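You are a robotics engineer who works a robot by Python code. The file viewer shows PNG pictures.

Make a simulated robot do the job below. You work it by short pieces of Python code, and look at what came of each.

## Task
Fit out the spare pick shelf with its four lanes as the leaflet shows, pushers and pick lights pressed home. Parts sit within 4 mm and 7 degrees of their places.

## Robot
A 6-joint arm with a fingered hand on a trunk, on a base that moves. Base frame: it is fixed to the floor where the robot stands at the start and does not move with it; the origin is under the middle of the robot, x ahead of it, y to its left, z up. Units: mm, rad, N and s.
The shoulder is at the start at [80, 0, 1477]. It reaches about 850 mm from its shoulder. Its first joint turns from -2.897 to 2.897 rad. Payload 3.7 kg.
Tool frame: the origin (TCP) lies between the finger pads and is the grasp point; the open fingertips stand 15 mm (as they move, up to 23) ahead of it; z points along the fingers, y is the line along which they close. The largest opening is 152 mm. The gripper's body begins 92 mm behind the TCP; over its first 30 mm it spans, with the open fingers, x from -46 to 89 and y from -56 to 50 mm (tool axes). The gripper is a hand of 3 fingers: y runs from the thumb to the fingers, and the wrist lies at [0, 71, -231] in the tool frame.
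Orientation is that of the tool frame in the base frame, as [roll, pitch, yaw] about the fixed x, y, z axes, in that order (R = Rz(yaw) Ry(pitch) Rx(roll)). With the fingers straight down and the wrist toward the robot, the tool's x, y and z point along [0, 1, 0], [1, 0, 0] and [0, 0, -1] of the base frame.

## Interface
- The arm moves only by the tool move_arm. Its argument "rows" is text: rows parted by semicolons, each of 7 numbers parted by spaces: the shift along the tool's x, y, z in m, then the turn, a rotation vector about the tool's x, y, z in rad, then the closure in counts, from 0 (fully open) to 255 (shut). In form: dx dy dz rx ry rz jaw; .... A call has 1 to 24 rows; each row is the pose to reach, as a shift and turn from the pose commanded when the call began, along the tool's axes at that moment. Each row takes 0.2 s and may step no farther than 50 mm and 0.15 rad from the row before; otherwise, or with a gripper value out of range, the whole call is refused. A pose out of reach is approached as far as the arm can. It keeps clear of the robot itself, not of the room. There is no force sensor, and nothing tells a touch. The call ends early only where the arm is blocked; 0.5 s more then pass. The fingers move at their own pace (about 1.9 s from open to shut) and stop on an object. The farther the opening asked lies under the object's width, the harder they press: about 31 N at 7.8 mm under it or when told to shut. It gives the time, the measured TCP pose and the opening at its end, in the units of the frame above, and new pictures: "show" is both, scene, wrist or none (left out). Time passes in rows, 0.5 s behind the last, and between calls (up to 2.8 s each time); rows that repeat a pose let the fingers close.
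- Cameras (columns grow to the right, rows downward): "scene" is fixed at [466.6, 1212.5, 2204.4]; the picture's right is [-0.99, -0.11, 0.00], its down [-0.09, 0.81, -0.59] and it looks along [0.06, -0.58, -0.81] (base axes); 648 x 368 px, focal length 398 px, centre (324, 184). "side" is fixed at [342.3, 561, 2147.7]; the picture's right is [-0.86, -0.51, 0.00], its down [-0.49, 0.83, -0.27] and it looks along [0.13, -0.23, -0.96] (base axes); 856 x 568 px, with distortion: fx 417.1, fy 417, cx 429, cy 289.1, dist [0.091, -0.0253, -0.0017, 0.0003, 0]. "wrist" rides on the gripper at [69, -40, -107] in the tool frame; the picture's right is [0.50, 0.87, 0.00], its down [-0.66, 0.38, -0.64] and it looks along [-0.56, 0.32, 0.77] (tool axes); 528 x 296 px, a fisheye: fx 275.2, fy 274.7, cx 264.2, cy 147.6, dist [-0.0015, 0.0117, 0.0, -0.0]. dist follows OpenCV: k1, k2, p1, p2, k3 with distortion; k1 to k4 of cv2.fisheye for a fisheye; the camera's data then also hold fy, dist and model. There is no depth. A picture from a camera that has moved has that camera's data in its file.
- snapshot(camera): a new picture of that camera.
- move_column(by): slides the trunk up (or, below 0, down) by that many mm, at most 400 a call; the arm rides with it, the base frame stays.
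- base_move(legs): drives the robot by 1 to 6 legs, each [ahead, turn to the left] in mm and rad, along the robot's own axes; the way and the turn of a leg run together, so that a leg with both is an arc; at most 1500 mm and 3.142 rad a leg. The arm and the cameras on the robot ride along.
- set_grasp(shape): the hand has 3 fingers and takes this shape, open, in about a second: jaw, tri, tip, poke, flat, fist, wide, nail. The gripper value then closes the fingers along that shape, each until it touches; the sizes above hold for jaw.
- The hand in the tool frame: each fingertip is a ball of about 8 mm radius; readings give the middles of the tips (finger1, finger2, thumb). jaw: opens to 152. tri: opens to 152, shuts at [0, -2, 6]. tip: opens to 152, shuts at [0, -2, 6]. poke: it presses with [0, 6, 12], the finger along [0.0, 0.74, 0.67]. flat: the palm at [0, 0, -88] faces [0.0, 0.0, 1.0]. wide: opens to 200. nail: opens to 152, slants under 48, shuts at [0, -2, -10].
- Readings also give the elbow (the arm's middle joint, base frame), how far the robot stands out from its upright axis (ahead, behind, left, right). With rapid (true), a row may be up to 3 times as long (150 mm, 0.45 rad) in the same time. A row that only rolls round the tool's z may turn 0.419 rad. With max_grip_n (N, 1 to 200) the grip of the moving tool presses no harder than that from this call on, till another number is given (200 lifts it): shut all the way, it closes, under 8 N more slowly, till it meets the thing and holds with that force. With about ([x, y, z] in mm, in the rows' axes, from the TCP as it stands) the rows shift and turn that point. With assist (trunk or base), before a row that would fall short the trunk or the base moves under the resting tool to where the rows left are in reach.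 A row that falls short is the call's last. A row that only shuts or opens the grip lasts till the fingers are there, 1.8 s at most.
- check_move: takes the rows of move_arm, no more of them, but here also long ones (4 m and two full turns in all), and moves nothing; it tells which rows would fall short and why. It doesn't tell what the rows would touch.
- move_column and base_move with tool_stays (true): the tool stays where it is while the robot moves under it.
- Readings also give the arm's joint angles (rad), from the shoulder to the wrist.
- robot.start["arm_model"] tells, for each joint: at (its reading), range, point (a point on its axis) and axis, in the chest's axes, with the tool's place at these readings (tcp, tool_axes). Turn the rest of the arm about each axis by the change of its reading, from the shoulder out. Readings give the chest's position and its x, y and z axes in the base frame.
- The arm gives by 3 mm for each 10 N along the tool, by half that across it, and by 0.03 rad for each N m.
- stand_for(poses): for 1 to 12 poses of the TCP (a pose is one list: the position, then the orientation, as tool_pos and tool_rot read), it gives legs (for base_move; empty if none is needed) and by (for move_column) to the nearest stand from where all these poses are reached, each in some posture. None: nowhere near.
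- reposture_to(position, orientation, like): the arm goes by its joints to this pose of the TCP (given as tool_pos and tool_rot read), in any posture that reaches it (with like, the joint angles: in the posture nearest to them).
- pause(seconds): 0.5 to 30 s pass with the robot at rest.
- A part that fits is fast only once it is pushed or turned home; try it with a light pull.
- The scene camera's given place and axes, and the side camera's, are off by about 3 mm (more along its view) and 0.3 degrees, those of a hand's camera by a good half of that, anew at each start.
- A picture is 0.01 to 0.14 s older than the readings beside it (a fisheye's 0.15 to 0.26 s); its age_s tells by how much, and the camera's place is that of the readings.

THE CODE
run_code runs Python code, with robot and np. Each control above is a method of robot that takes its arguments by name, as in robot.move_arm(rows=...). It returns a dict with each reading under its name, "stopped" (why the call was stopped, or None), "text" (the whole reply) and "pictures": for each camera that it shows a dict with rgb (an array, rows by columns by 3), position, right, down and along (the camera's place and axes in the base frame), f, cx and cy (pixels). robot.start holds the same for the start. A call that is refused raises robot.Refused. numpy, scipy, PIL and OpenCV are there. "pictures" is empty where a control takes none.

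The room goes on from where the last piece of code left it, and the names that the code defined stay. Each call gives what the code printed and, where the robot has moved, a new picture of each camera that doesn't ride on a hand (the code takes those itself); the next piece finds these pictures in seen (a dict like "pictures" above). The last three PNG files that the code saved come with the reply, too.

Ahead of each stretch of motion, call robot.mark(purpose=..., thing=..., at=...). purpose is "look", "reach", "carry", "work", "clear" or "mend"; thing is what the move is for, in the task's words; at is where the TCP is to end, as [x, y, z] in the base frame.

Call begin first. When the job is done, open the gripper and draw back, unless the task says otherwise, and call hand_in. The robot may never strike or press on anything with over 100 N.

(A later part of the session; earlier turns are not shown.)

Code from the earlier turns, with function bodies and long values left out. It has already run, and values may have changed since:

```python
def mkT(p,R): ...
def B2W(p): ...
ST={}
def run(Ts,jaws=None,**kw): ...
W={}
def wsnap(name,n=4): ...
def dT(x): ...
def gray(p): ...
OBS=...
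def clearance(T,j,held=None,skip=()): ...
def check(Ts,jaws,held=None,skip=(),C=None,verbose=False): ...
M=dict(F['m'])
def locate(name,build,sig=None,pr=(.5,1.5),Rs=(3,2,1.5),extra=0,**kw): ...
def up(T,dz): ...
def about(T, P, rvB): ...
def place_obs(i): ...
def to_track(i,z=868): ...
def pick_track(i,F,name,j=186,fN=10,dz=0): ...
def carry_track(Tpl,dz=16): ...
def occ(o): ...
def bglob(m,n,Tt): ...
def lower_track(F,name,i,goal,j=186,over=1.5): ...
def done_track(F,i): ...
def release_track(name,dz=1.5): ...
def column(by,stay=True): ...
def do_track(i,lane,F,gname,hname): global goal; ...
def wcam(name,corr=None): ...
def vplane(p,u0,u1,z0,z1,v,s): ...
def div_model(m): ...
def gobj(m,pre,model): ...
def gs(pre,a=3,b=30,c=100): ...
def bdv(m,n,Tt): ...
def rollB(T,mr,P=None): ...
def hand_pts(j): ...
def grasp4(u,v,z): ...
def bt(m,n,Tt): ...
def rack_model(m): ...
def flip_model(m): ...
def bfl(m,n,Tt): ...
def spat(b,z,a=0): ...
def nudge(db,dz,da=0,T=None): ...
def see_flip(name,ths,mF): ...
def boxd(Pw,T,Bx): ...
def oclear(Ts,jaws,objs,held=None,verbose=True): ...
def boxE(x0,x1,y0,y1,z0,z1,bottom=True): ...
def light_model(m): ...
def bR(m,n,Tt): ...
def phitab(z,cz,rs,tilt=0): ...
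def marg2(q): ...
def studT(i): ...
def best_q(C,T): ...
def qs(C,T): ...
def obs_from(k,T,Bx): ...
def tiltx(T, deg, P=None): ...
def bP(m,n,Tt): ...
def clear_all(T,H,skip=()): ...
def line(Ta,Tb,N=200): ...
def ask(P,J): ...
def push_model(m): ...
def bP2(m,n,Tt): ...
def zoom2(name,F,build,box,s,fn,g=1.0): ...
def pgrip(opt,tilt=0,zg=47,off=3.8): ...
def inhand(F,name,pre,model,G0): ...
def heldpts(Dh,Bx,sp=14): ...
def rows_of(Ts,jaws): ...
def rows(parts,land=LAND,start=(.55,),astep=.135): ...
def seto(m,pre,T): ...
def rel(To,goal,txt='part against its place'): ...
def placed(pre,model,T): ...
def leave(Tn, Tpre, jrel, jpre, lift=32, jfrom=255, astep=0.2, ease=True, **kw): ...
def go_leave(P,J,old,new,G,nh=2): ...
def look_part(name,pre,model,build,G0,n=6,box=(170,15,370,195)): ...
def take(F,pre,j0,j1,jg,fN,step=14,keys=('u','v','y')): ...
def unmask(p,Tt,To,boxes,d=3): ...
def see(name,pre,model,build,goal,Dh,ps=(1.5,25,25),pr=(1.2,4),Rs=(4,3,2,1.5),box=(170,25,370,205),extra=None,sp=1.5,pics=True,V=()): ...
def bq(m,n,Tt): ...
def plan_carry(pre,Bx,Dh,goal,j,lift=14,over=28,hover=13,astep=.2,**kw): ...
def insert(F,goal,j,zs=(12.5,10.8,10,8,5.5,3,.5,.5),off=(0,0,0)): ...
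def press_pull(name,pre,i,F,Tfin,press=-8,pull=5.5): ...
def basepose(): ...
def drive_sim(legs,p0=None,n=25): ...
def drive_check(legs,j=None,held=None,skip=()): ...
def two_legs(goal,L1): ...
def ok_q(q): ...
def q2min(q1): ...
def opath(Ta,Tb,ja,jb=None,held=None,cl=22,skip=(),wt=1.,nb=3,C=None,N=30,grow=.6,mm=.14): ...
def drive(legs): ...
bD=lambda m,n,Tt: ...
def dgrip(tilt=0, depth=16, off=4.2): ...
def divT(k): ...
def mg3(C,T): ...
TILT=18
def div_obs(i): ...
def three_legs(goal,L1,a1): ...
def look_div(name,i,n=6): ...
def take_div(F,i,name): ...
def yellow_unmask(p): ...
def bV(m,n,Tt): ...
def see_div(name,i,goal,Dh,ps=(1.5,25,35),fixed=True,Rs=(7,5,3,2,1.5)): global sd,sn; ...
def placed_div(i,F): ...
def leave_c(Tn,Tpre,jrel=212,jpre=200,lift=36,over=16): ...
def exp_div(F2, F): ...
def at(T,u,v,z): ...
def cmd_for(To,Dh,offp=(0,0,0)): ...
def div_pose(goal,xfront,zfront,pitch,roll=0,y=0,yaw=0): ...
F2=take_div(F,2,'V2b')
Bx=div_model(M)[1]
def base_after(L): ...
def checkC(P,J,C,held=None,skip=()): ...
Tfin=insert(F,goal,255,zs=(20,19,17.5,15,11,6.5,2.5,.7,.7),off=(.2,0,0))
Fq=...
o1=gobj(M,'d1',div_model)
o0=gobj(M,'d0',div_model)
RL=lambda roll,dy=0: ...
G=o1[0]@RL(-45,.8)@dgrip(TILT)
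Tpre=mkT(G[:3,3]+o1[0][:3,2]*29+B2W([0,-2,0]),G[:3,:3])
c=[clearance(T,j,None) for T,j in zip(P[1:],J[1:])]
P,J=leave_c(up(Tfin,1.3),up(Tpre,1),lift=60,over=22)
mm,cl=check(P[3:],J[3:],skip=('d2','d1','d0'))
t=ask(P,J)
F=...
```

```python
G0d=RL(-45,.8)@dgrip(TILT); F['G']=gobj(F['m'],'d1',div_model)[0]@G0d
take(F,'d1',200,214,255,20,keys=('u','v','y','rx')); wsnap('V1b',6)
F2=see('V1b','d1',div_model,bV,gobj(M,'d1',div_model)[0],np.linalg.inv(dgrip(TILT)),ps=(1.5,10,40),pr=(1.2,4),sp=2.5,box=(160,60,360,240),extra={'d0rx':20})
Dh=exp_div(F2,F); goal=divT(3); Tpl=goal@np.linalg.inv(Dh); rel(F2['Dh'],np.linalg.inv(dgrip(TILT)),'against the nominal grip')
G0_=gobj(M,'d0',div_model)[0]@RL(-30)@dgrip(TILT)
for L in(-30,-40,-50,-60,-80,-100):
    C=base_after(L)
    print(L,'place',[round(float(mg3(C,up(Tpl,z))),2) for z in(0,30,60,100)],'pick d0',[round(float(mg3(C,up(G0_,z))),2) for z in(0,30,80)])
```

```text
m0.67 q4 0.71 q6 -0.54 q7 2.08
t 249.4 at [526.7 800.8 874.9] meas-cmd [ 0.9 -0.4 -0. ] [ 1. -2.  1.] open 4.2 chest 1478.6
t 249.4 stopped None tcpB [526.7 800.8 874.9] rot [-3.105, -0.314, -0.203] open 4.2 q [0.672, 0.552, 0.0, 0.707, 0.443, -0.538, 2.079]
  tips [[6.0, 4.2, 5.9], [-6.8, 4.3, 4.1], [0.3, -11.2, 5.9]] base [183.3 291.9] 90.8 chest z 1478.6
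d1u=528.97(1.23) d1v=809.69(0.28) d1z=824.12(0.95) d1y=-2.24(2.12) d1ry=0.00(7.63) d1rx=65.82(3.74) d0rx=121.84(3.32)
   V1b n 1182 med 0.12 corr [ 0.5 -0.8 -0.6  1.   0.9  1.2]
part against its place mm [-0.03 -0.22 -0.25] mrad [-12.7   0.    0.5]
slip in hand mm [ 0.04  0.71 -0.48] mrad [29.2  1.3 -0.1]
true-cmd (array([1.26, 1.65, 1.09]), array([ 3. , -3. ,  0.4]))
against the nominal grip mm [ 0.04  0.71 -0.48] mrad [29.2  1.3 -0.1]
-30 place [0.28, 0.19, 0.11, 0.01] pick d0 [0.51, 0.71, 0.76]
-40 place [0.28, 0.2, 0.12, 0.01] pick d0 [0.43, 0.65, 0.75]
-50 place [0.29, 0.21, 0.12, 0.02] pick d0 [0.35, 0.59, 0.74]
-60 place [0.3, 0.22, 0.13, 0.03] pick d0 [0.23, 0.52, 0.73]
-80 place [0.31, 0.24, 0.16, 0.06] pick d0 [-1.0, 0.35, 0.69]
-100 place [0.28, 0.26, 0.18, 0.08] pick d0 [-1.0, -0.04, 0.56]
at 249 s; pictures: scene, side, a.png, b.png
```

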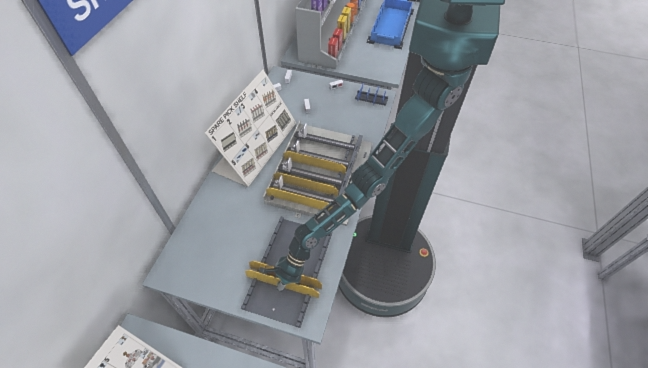

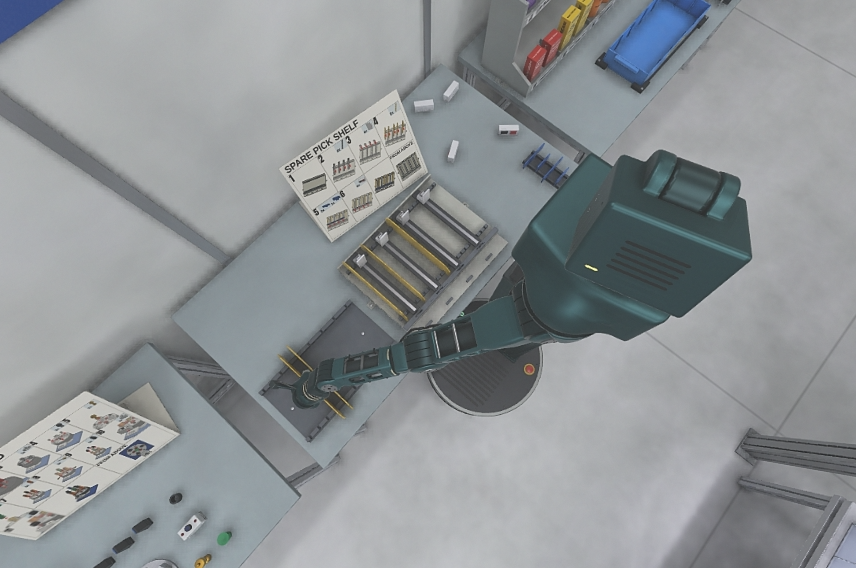

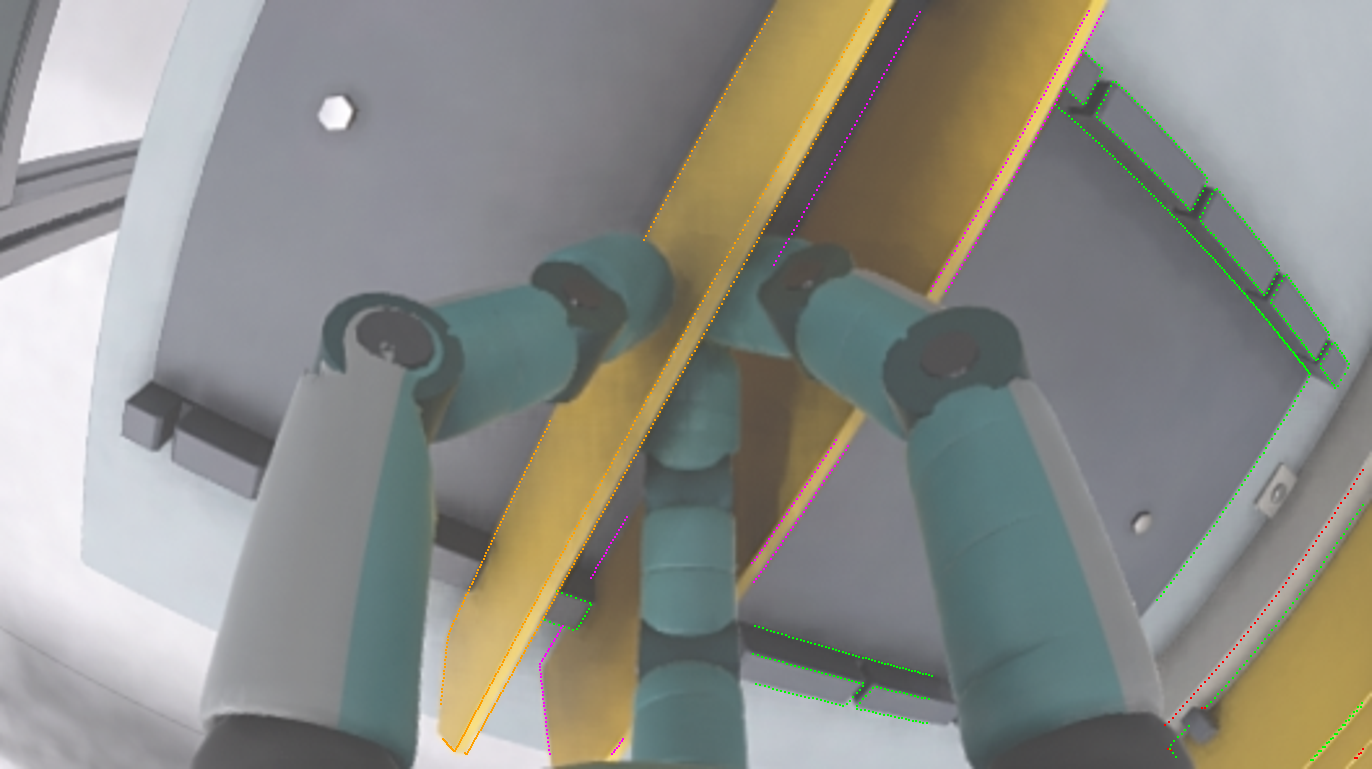

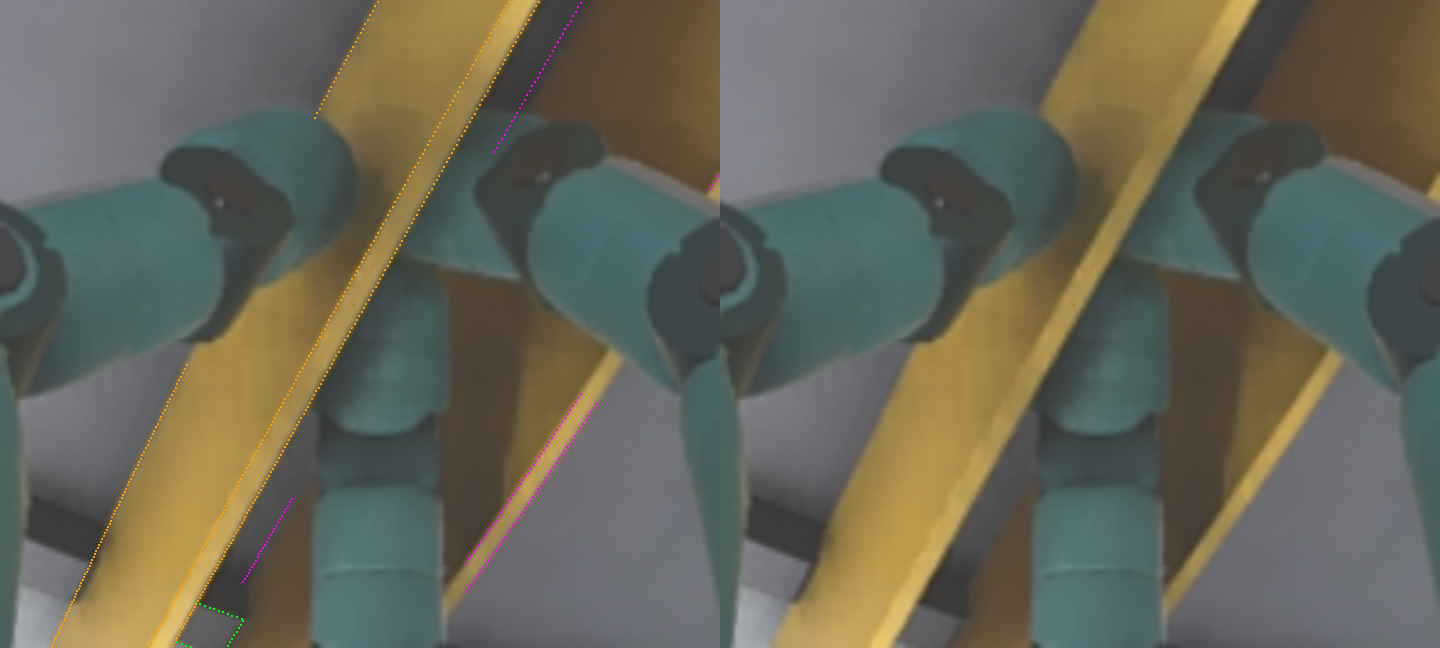

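```python
OBS.pop('d1',None); Dh=F2['Dh']@dT([-.5,-1.1,1.2,-54,-7,-12]); HP=heldpts(Dh,Bx)
L=-52; C2=base_after(L); Sh=C2@np.linalg.inv(ST['C'])
Tl=up(ST['cmd'],92); Ta=Sh@Tl
Th=goal@dT([-1.5,-2.3,0,0,0,0])@np.linalg.inv(Dh); Tb=up(Th,66); Tc_=up(Th,33)
D=opath(Ta,Tb,255,held=HP,C=C2,grow=.35,cl=18,mm=.1)
P=rows([(D,46),(line(Tb,Tc_),22)],astep=.14); checkC(P,255,C2,HP)
```

```text
0 [540. 730. 969.] tilt 16 m 0.74 [ 0.73  0.46  1.25  0.33 -1.01  2.26] 43 d0
1 [560. 692. 973.] tilt 12 m 0.82 [ 0.85  0.45  1.3   0.42 -1.14  2.18] 74 bar2
2 [576. 653. 980.] tilt 9 m 0.74 [ 0.96  0.45  1.34  0.51 -1.27  2.1 ] 78 bar2
3 [589. 612. 988.] tilt 7 m 0.60 [ 1.06  0.45  1.37  0.57 -1.4   2.02] 85 bar2
4 [600. 571. 996.] tilt 5 m 0.48 [ 1.16  0.46  1.4   0.61 -1.53  1.94] 93 bar2
5 [ 610.  530. 1003.] tilt 5 m 0.36 [ 1.25  0.46  1.43  0.63 -1.64  1.86] 67 back
6 [ 620.  488. 1010.] tilt 6 m 0.27 [ 1.34  0.46  1.46  0.65 -1.73  1.79] 36 d4
7 [ 628.  446. 1017.] tilt 7 m 0.21 [ 1.44  0.45  1.49  0.67 -1.8   1.72] 16 pC
8 [ 635.  403. 1023.] tilt 8 m 0.16 [ 1.54  0.44  1.53  0.68 -1.85  1.65] 22 pC
9 [ 639.  361. 1027.] tilt 10 m 0.12 [ 1.64  0.42  1.57  0.71 -1.88  1.59] 37 pB
10 [ 639.  317. 1030.] tilt 13 m 0.11 [ 1.75  0.4   1.61  0.73 -1.9   1.52] 36 pB
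11 [ 634.  275. 1029.] tilt 16 m 0.10 [ 1.86  0.37  1.64  0.76 -1.91  1.44] 50 pD_
12 [ 623.  233. 1021.] tilt 18 m 0.10 [ 1.98  0.34  1.65  0.79 -1.91  1.35] 34 pD_
13 [ 604.  201. 1001.] tilt 19 m 0.10 [ 2.08  0.31  1.61  0.8  -1.91  1.24] 18 pD_
14 [579. 185. 969.] tilt 18 m 0.10 [ 2.16  0.28  1.53  0.8  -1.91  1.12] 25 pD_
15 [578. 184. 948.] tilt 18 m 0.15 [ 2.16  0.27  1.46  0.79 -1.86  1.06] 20 back
16 [578. 184. 937.] tilt 18 m 0.18 [ 2.16  0.27  1.42  0.78 -1.83  1.03] 10 back
17 [578. 184. 934.] tilt 18 m 0.18 [ 2.16  0.27  1.41  0.78 -1.82  1.02] 7 back
18 [578. 184. 934.] tilt 18 m 0.19 [ 2.16  0.27  1.41  0.78 -1.82  1.02] 7 back
19 [578. 184. 934.] tilt 18 m 0.19 [ 2.16  0.27  1.41  0.78 -1.82  1.02] 7 back
at 249 s; pictures: none, as the robot has not moved
```

```python
robot.mark(purpose='carry',thing='divider',at=Tc_[:3,3].round().tolist())
T0=ST['cmd'].copy(); ax=F2['To'][:3,2]
run([mkT(T0[:3,3]+ax*min(z,25)+[0,0,max(0,z-25)],T0[:3,:3]) for z in(6,18,40,70,88,92)],255)
O=drive_check([[L,0]],held=HP)
drive([[L,0]])
D=opath(ST['cmd'],Tb,255,held=HP,grow=.35,cl=19,mm=.1)
P=rows([(D,46),(line(Tb,Tc_),22)],astep=.14); mm,cl=check(P,255,HP); t=ask(P,255)
if 'every row is in reach' in t and cl>4:
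    run(P,255); F=see_div('V1c',1,goal,Dh,ps=(2,30,40))
```

```text
t 251.1 at [527.4 800.9 966.4] meas-cmd [ 1.6  1.3 -0.5] [ 1. -2.  1.] open 5.7 chest 1478.6
ends [184.1 239.9] 90.8 column to bench edge 39 base centre to leg 577 hand 28 d0
t 252.6 stopped None tcpB [528.3 745.9 967.2] rot [-3.101, -0.315, -0.203] open 5.7 q [0.675, 0.457, 0.0, 1.227, 0.278, -0.941, 2.295]
  tips [[5.3, 2.9, 5.1], [-6.3, 2.4, 3.2], [0.3, -10.3, 5.4]] base [184.3 237.6] 91.0 chest z 1478.3
rows 19 margin 0.11 dq 0.19 clear 7 back@17
every row is in reach
fingertips at the last pose, as now bent (base frame): [[607.0, 70.0, 931.0], [596.0, 72.0, 929.0], [605.0, 84.0, 930.0]]
t 256.5 at [576.6 188.  932.7] meas-cmd [-1.   4.1 -1.2] [-2.  3. -0.] open 5.6 chest 1478.7
d1u=577.19(0.55) d1v=191.54(0.25) d1z=882.62(0.77) d1y=2.19(2.37) d1ry=1.42(9.02) d1rx=-9.20(3.29)
   V1c n 2665 med 0.23 corr [0.  1.  0.2 0.7 1.  0. ]
   side n 2060 med 0.21 corr [-0.   0.2  0.1 -0.2 -0.1 -0.1]
   scene n 1368 med 0.31 corr [ 0.   0.1  0.  -0.1  0.  -0.1]
part against its place mm [-2.98  0.21 32.52] mrad [-9.2  1.4  4.4]
slip in hand mm [-0.88 -1.68  0.16] mrad [-6.7  0.7  4.4]
true-cmd (array([-0.55,  4.32, -0.63]), array([-2.5,  0.7, -0.1]))
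bottom at the front and back comb [-119.    -0.3   32.7] [111.    0.7  32.4]
at 257 s; pictures: scene, side, a.png, b.png
```

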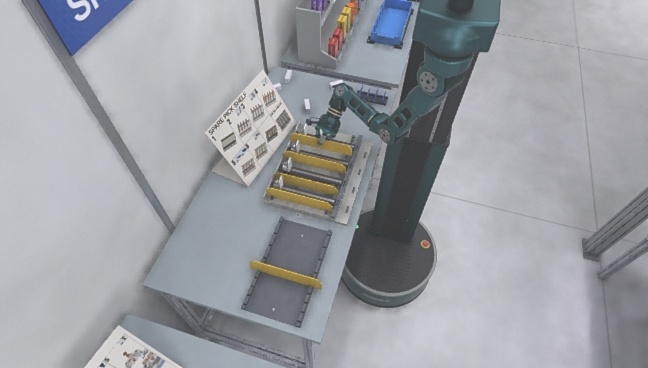

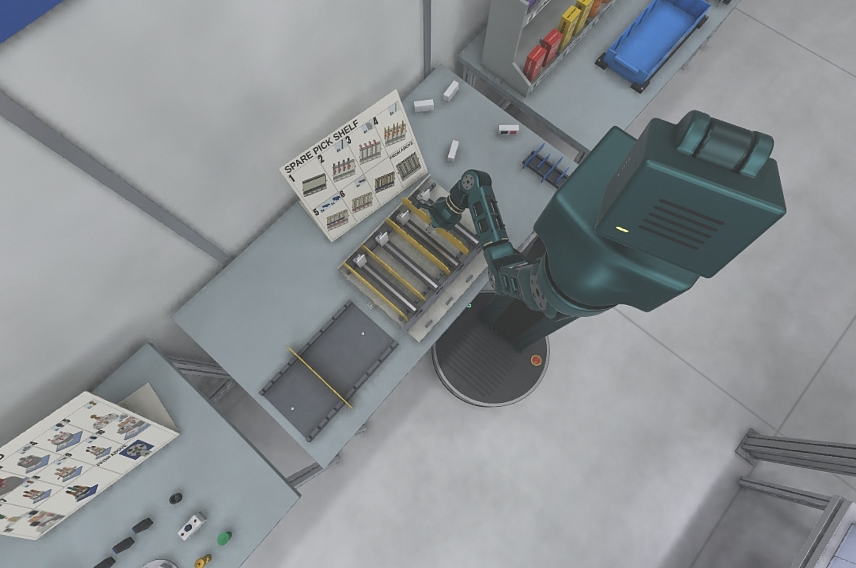

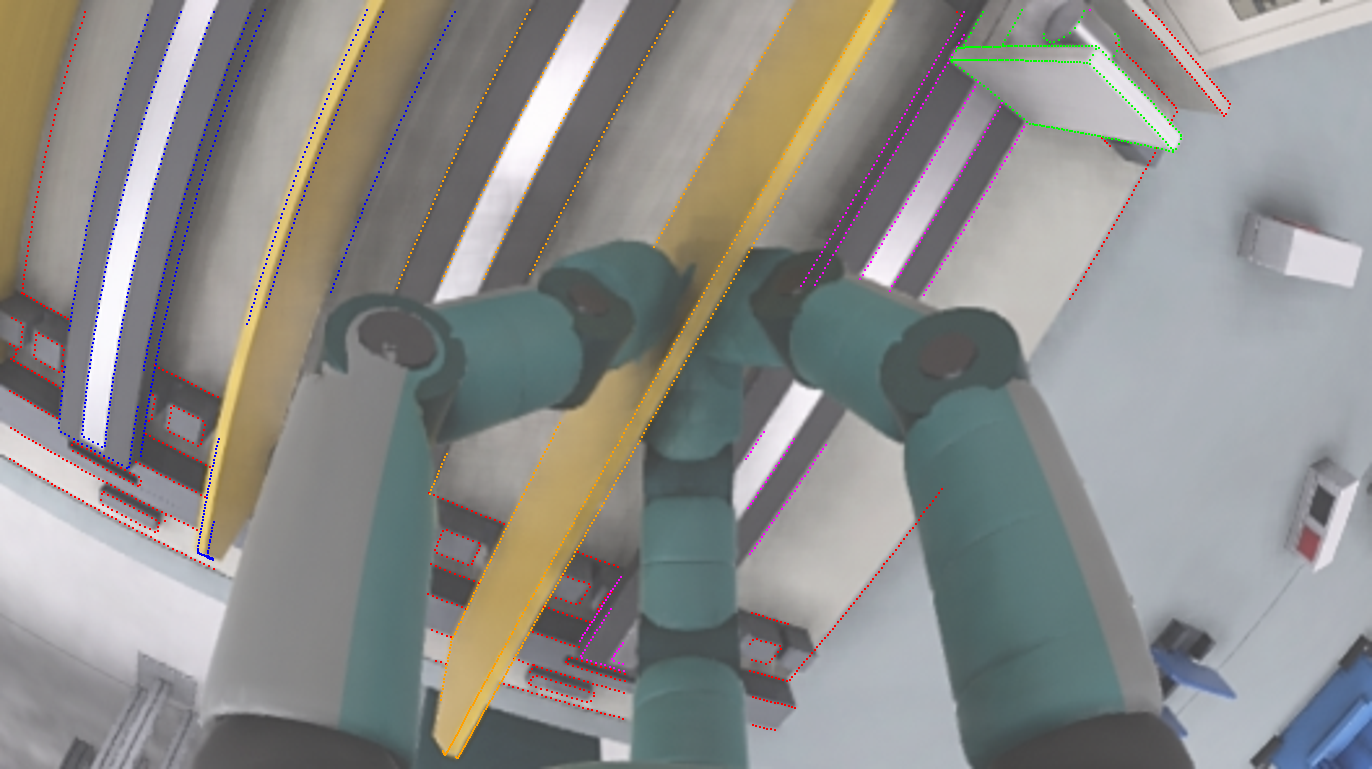

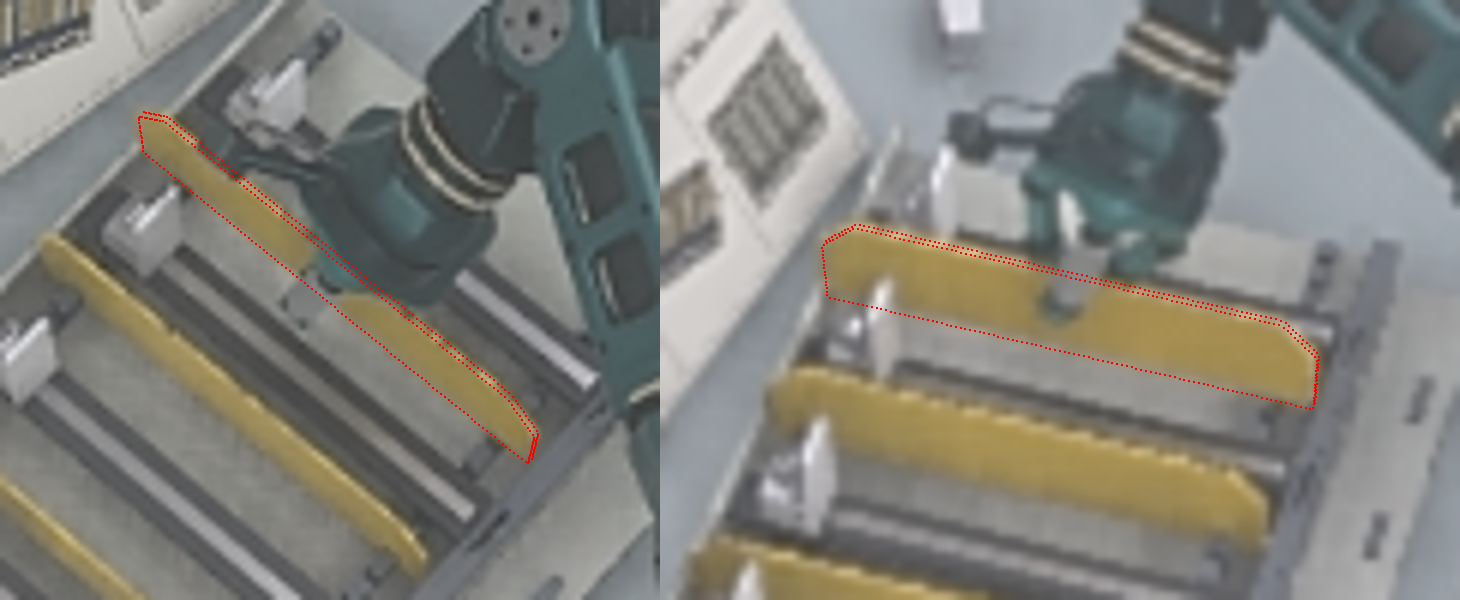

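```python
Dh=F['Dh']; Tfin=insert(F,goal,255,zs=(29,24.5,21.5,20.3,20.3),off=(-1.3,.6,0))
F=see_div('V1d',1,goal,Dh,ps=(1,12,15))
```

```text
t 257.6 at [578.4 185.2 921.6] meas-cmd [-0.8  1.3 -0.1] [-4. -3. -4.] open 5.6 chest 1478.7
d1u=578.79(0.48) d1v=191.58(0.24) d1z=872.12(0.59) d1y=-6.05(1.95) d1ry=-4.47(6.98) d1rx=1.05(3.48)
   V1d n 2764 med 0.26 corr [ 0.7 -1.1 -0.3  1.2  1.3  0.6]
   side n 2057 med 0.21 corr [-0.1  0.2  0.1 -0.2 -0.1 -0.1]
   scene n 1382 med 0.31 corr [ 0.   0.1  0.  -0.1  0.  -0.1]
part against its place mm [-1.38  0.25 22.02] mrad [ 1.  -4.5 -3.9]
slip in hand mm [-0.15 -0.01 -0.  ] mrad [ 0.2 -0.6  0.6]
true-cmd (array([-0.7 ,  3.93,  1.08]), array([-1.6, -3.2, -4.5]))
bottom at the front and back comb [-117.4    0.7   21.5] [112.6  -0.2  22.5]
at 258 s; pictures: scene, side, a.png, b.png
```

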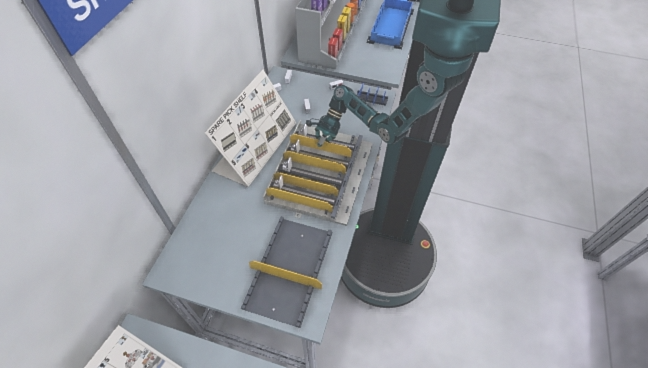

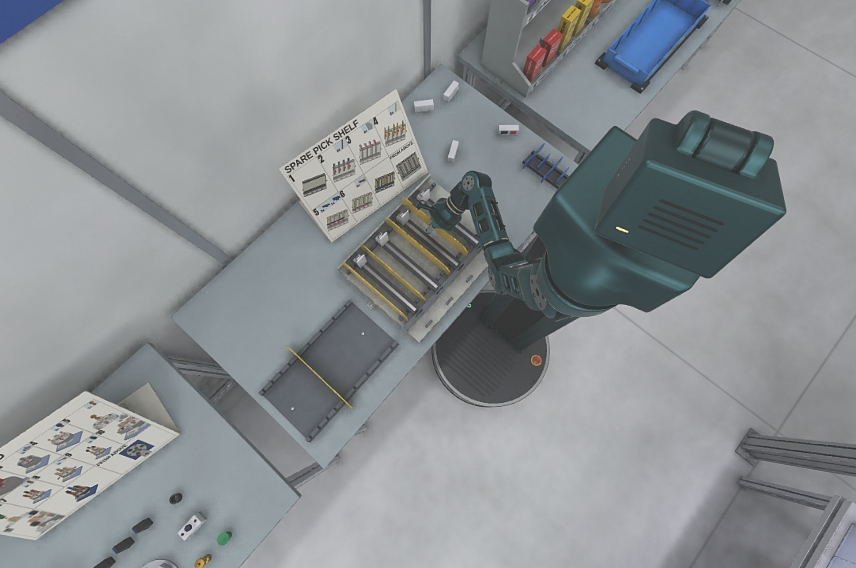

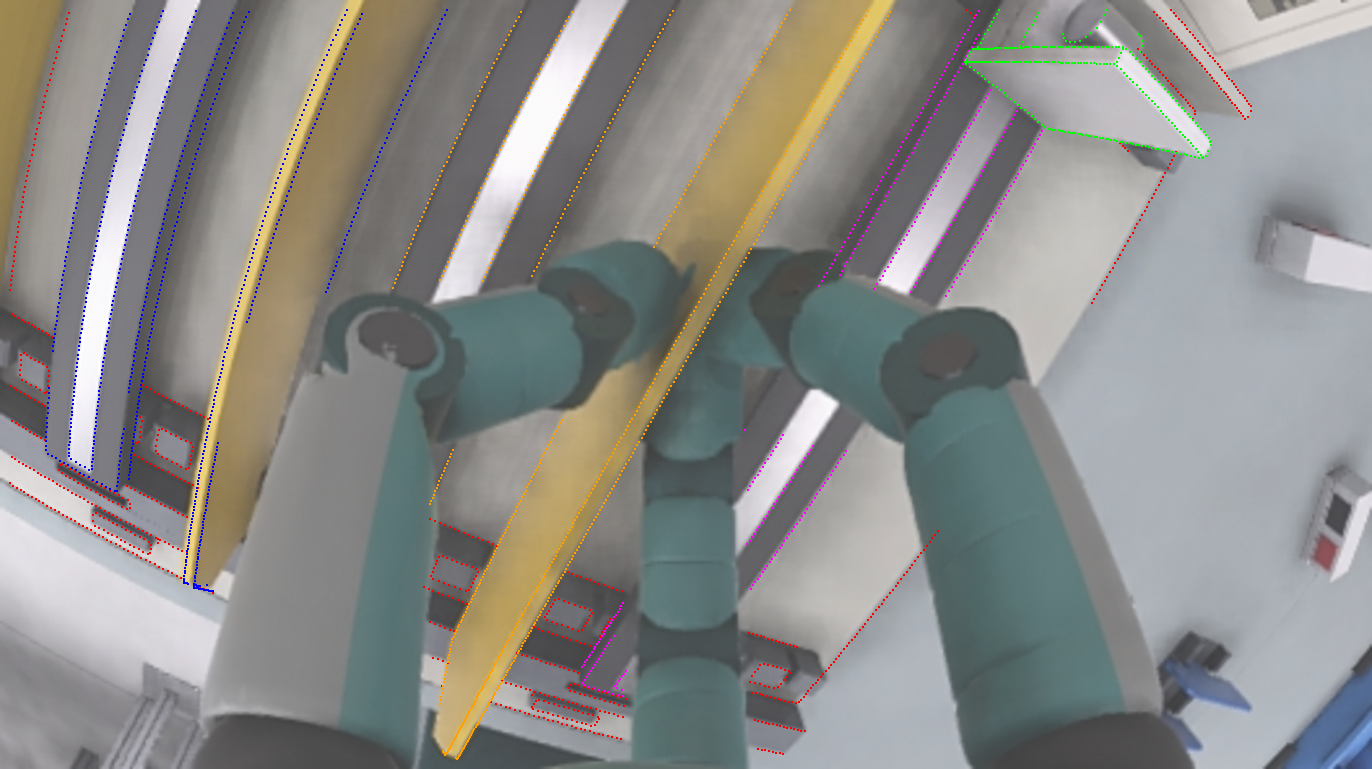

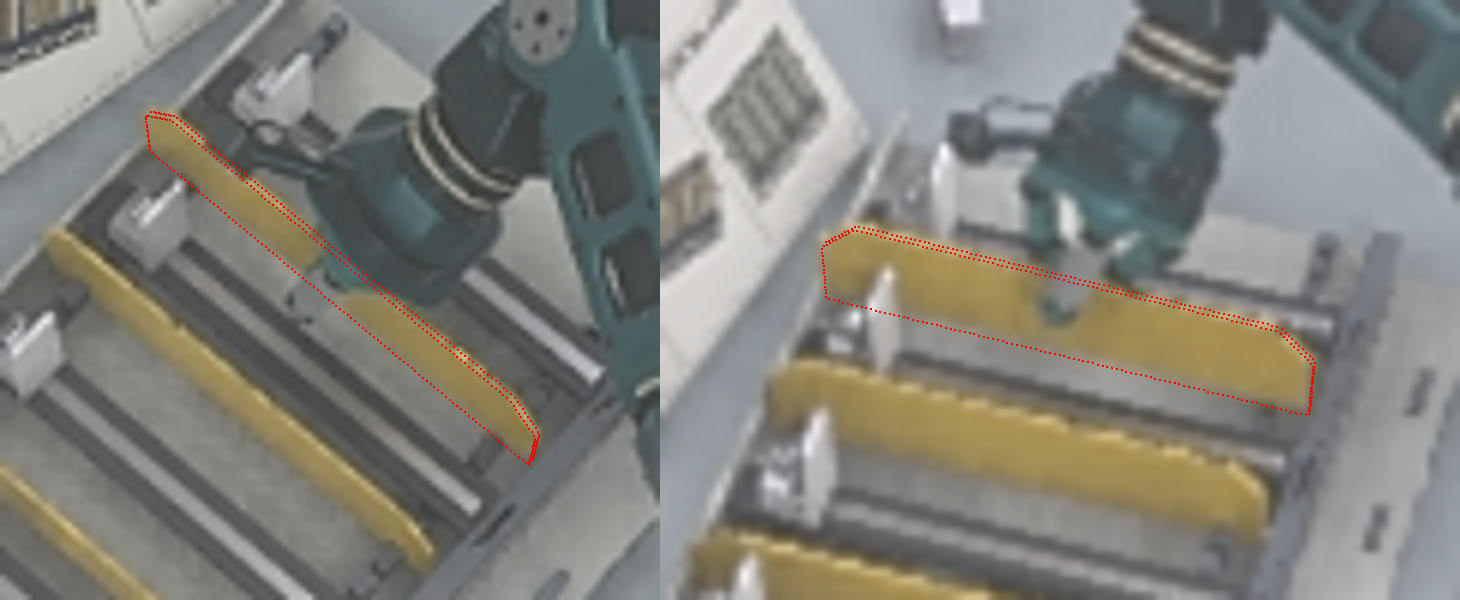

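```python
Dh=F['Dh']; Tfin=insert(F,goal,255,zs=(21,19.5,17.5,15,11,6.5,2.5,.7,.7),off=(.2,0,0))
F=see_div('V1e',1,goal,Dh,ps=(1,15,15))
```

```text
t 259.5 at [581.  186.5 901.4] meas-cmd [-0.   2.8  1. ] [-2.  1. -0.] open 5.7 chest 1479.0
d1u=578.93(0.64) d1v=191.05(0.33) d1z=852.26(0.65) d1y=-2.41(2.49) d1ry=3.40(8.26) d1rx=5.08(4.64)
   V1e n 2761 med 0.33 corr [-0.1 -0.4 -1.5  0.4  0.8 -0.8]
   side n 2030 med 0.21 corr [-0.   0.2  0.1 -0.2 -0.1 -0.1]
   scene n 1406 med 0.32 corr [ 0.   0.1  0.  -0.1  0.  -0.1]
part against its place mm [-1.24 -0.27  2.15] mrad [ 5.1  3.4 -0.2]
slip in hand mm [-0.45  0.37 -0.02] mrad [ 6.5 -0.2 -5.2]
true-cmd (array([-1.5 ,  3.37,  2.56]), array([-3.1,  0.4,  0.5]))
bottom at the front and back comb [-117.2   -0.2    2.5] [112.8  -0.3   1.8]
at 260 s; pictures: scene, side, a.png, b.png
```

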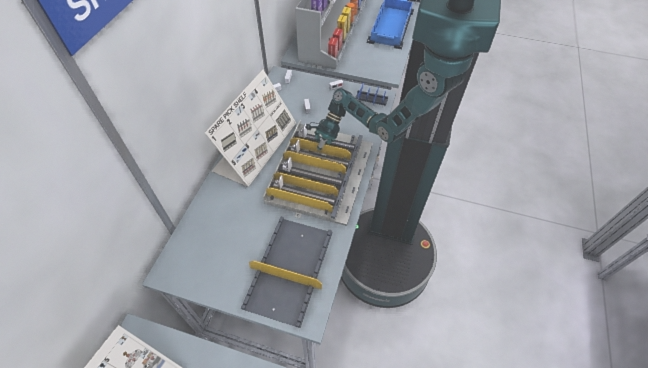

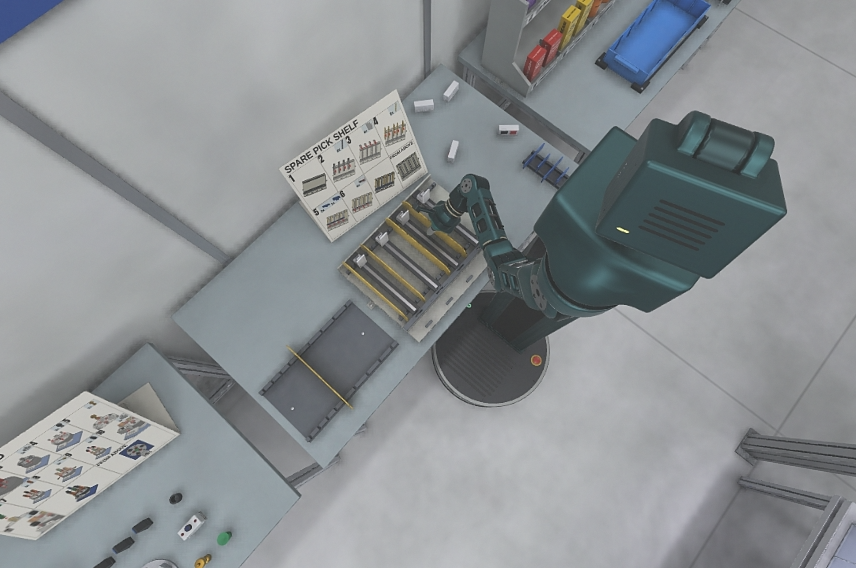

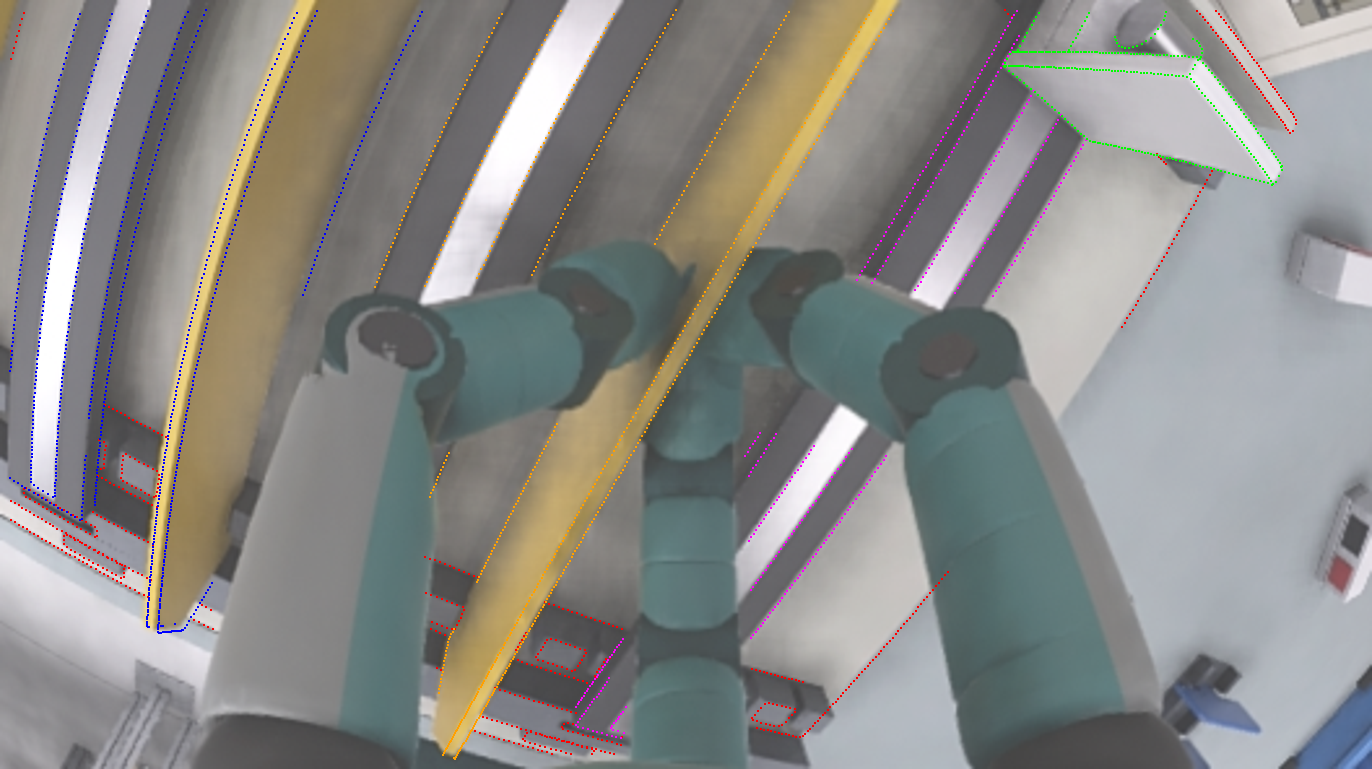

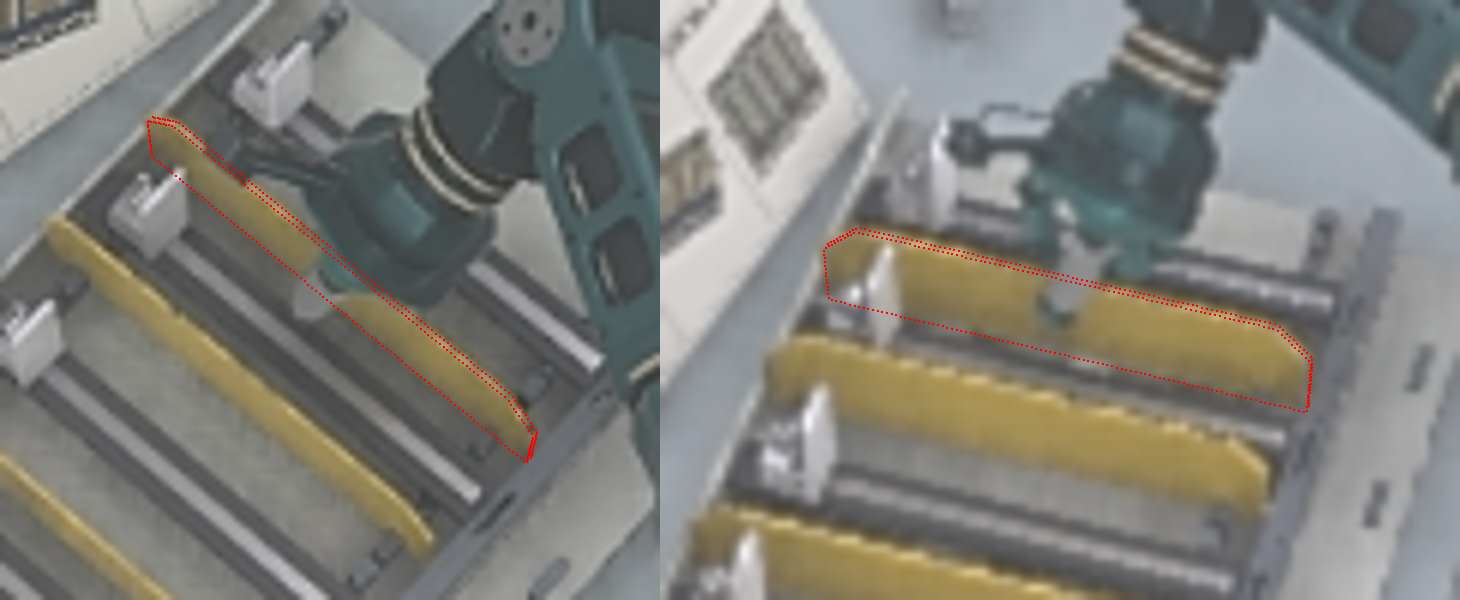

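```python
placed_div(1,F)
o0=gobj(M,'d0',div_model); G0d=RL(-30)@dgrip(TILT); G=o0[0]@G0d; print(qs(ST['C'],G),mg3(ST['C'],G))
Tpre=mkT(G[:3,3]+o0[0][:3,2]*29+B2W([0,-2,0]),G[:3,:3])
P,J=leave_c(up(Tfin,1.3),Tpre,lift=58,over=27); mm,cl=check(P[3:],J[3:],skip=('d1','d0')); t=ask(P,J)
c=[clearance(T,j,None) for T,j in zip(P[1:],J[1:])]; print([(round(a),b) for a,b in c])
if cl>10 and 'every row' in t:
    go_leave(P,J,'divider','divider',G,nh=2); F=look_div('V0a',0)
```

```text
m0.56 q4 0.59 q6 -0.44 q7 1.94 0.29007984819793525
rows 19 margin 0.14 dq 0.20 clear 17 d3@6
every row is in reach
fingertips at the last pose, as now bent (base frame): [[668.0, 646.0, 899.0], [657.0, 648.0, 898.0], [666.0, 661.0, 899.0]]
[(4, 'd1'), (4, 'd1'), (12, 'd1'), (26, 'd1'), (31, 'd2'), (21, 'd2'), (42, 'd3'), (25, 'd3'), (17, 'd3'), (18, 'd4'), (20, 'd4'), (59, 'd4'), (93, 'tracks'), (91, 'tracks'), (63, 'd0'), (36, 'd0'), (18, 'd0'), (11, 'd0'), (8, 'd0'), (8, 'd0'), (8, 'd0')]
t 261.0 at [580.4 185.7 902. ] meas-cmd [-0.7  2.   1. ] [-4.  1.  2.] open 25.6 chest 1478.7
t 265.1 at [528.1 765.2 903.5] meas-cmd [ 0.3  4.1 -0.3] [-3.  1. -1.] open 31.5 chest 1478.7
t 265.1 stopped None tcpB [528.1 765.2 903.5] rot [-3.047, -0.312, -0.223] open 31.5 q [0.67, 0.515, 0.0, 0.867, 0.431, -0.614, 2.135]
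  tips [[20.7, 11.7, 6.0], [-21.3, 12.3, 5.5], [-0.4, -24.4, 5.9]] base [184.3 237.9] 91.0 chest z 1478.7
d0u=527.23(0.27) d0v=776.33(0.22) d0y=-2.12(1.47) d0rx=101.02(3.75)
   V0a n 1286 med 0.18 corr [-0.3  0.1 -0.7  0.1  2.7  0.9]
true-cmd (array([-0.92,  3.97,  0.55]), array([-2.2, -0.3, -2.7]))
hand against the grip mm [ 10.59  -1.08 -27.36] mrad [-10.3   0.6   0.1]
at 265 s; pictures: scene, side, a.png
```

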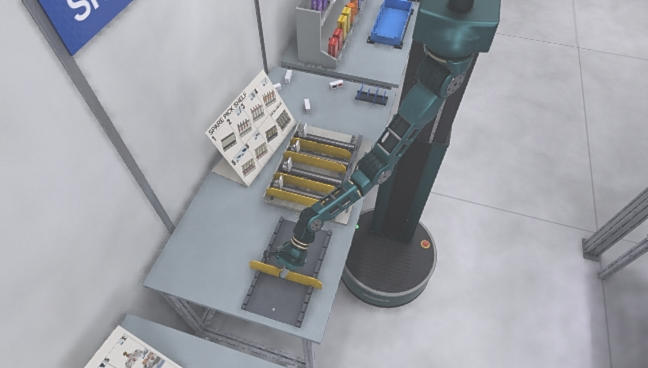

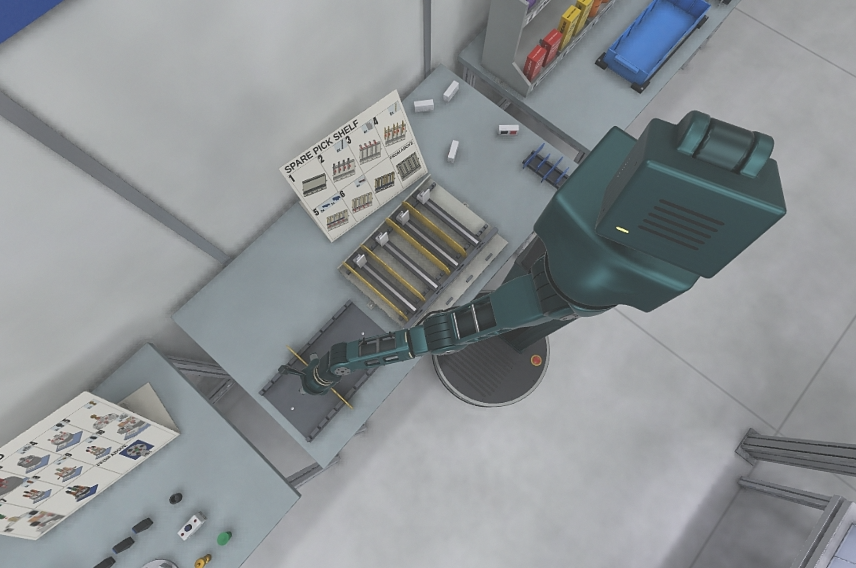

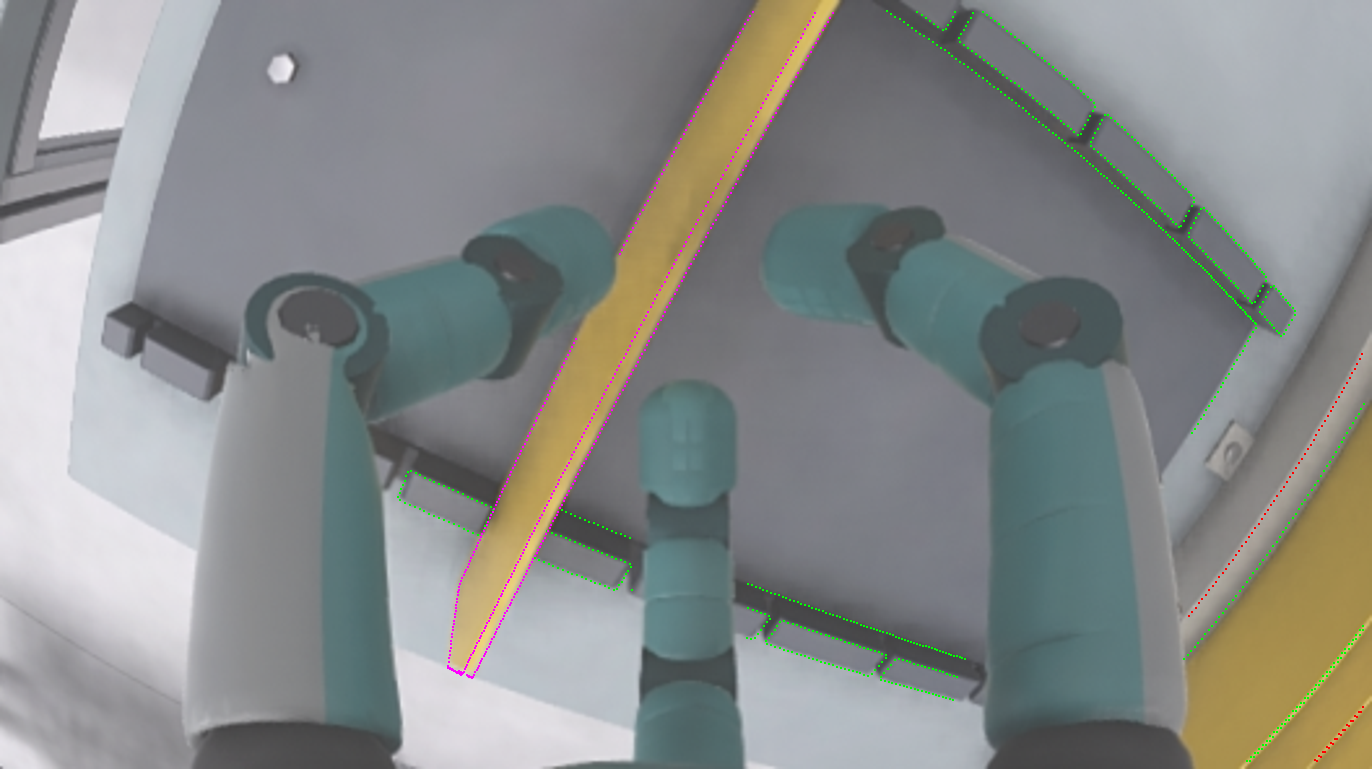

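```python
G0d=RL(-12)@dgrip(TILT); F['G']=gobj(F['m'],'d0',div_model)[0]@G0d
take(F,'d0',200,210,255,20,keys=('u','v','y','rx')); wsnap('V0b',6)
F2=see('V0b','d0',div_model,bV,gobj(M,'d0',div_model)[0],np.linalg.inv(dgrip(TILT)),ps=(1.5,10,40),pr=(1.2,4),sp=2.5,box=(160,60,360,240))
print([k for k in W])
```

```text
m0.62 q4 0.65 q6 -0.47 q7 1.98
t 267.9 at [526.7 766.2 873. ] meas-cmd [ 0.4  3.2 -1.6] [-1.  1. -3.] open 3.6 chest 1478.2
t 267.9 stopped None tcpB [526.7 766.2 873. ] rot [-3.047, -0.312, -0.222] open 3.6 q [0.665, 0.588, 0.0, 0.607, 0.583, -0.447, 1.962]
  tips [[5.1, 2.0, 4.6], [-5.5, 3.1, 5.2], [0.0, -10.8, 6.0]] base [184.3 237.9] 91.0 chest z 1478.2
d0u=527.53(1.24) d0v=775.69(0.24) d0z=822.44(0.94) d0y=-3.06(1.81) d0ry=4.63(7.67) d0rx=110.22(3.73)
   V0b n 1032 med 0.12 corr [-0.1 -0.  -0.6 -1.3 -0.5  1. ]
part against its place mm [ 0.31 -0.81 -1.67] mrad [ 9.2  4.5 -1.4]
slip in hand mm [-0.55  0.1   0.51] mrad [20.7  1.9  0.6]
true-cmd (array([ 0.06,  3.8 , -1.66]), array([-1.7,  2.5, -4.4]))
['via', 'leaf1', 'leaf2', 'S1', 'S2', 'S2b', 'S2c', 'G1', 'G1b', 'G1c', 'H1', 'H1b', 'H1c', 'H1d', 'H1e', 'G2', 'H2', 'H2b', 'G3', 'H3', 'H3b', 'G4', 'G4b', 'G4c', 'D1', 'R1', 'R2', 'R3', 'R4', 'R5', 'R6', 'R7', 'R8', 'R9', 'R10', 'H4', 'H4b', 'P0', 'PB1', 'PB2', 'PB3', 'PB4', 'PB5', 'PB6', 'PB7', 'PB8', 'PB9', 'PC1', 'PC2', 'PC3', 'PC4', 'PC5', 'PD0', 'PD1', 'PD2', 'PD3', 'PD4', 'PD5', 'PA1', 'PA1b', 'PA2', 'PA3', 'PA4', 'PA5', 'PA6', 'V4a', 'V4b', 'V4c', 'V4d', 'V4e', 'V3a', 'V3b', 'V3c', 'V3e', 'V3f', 'V3g', 'V2a', 'V2b', 'V2c', 'V2d', 'V2e', 'V1a', 'V1b', 'V1c', 'V1d', 'V1e', 'V0a', 'V0b']
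at 268 s; pictures: scene, side, a.png, b.png
```

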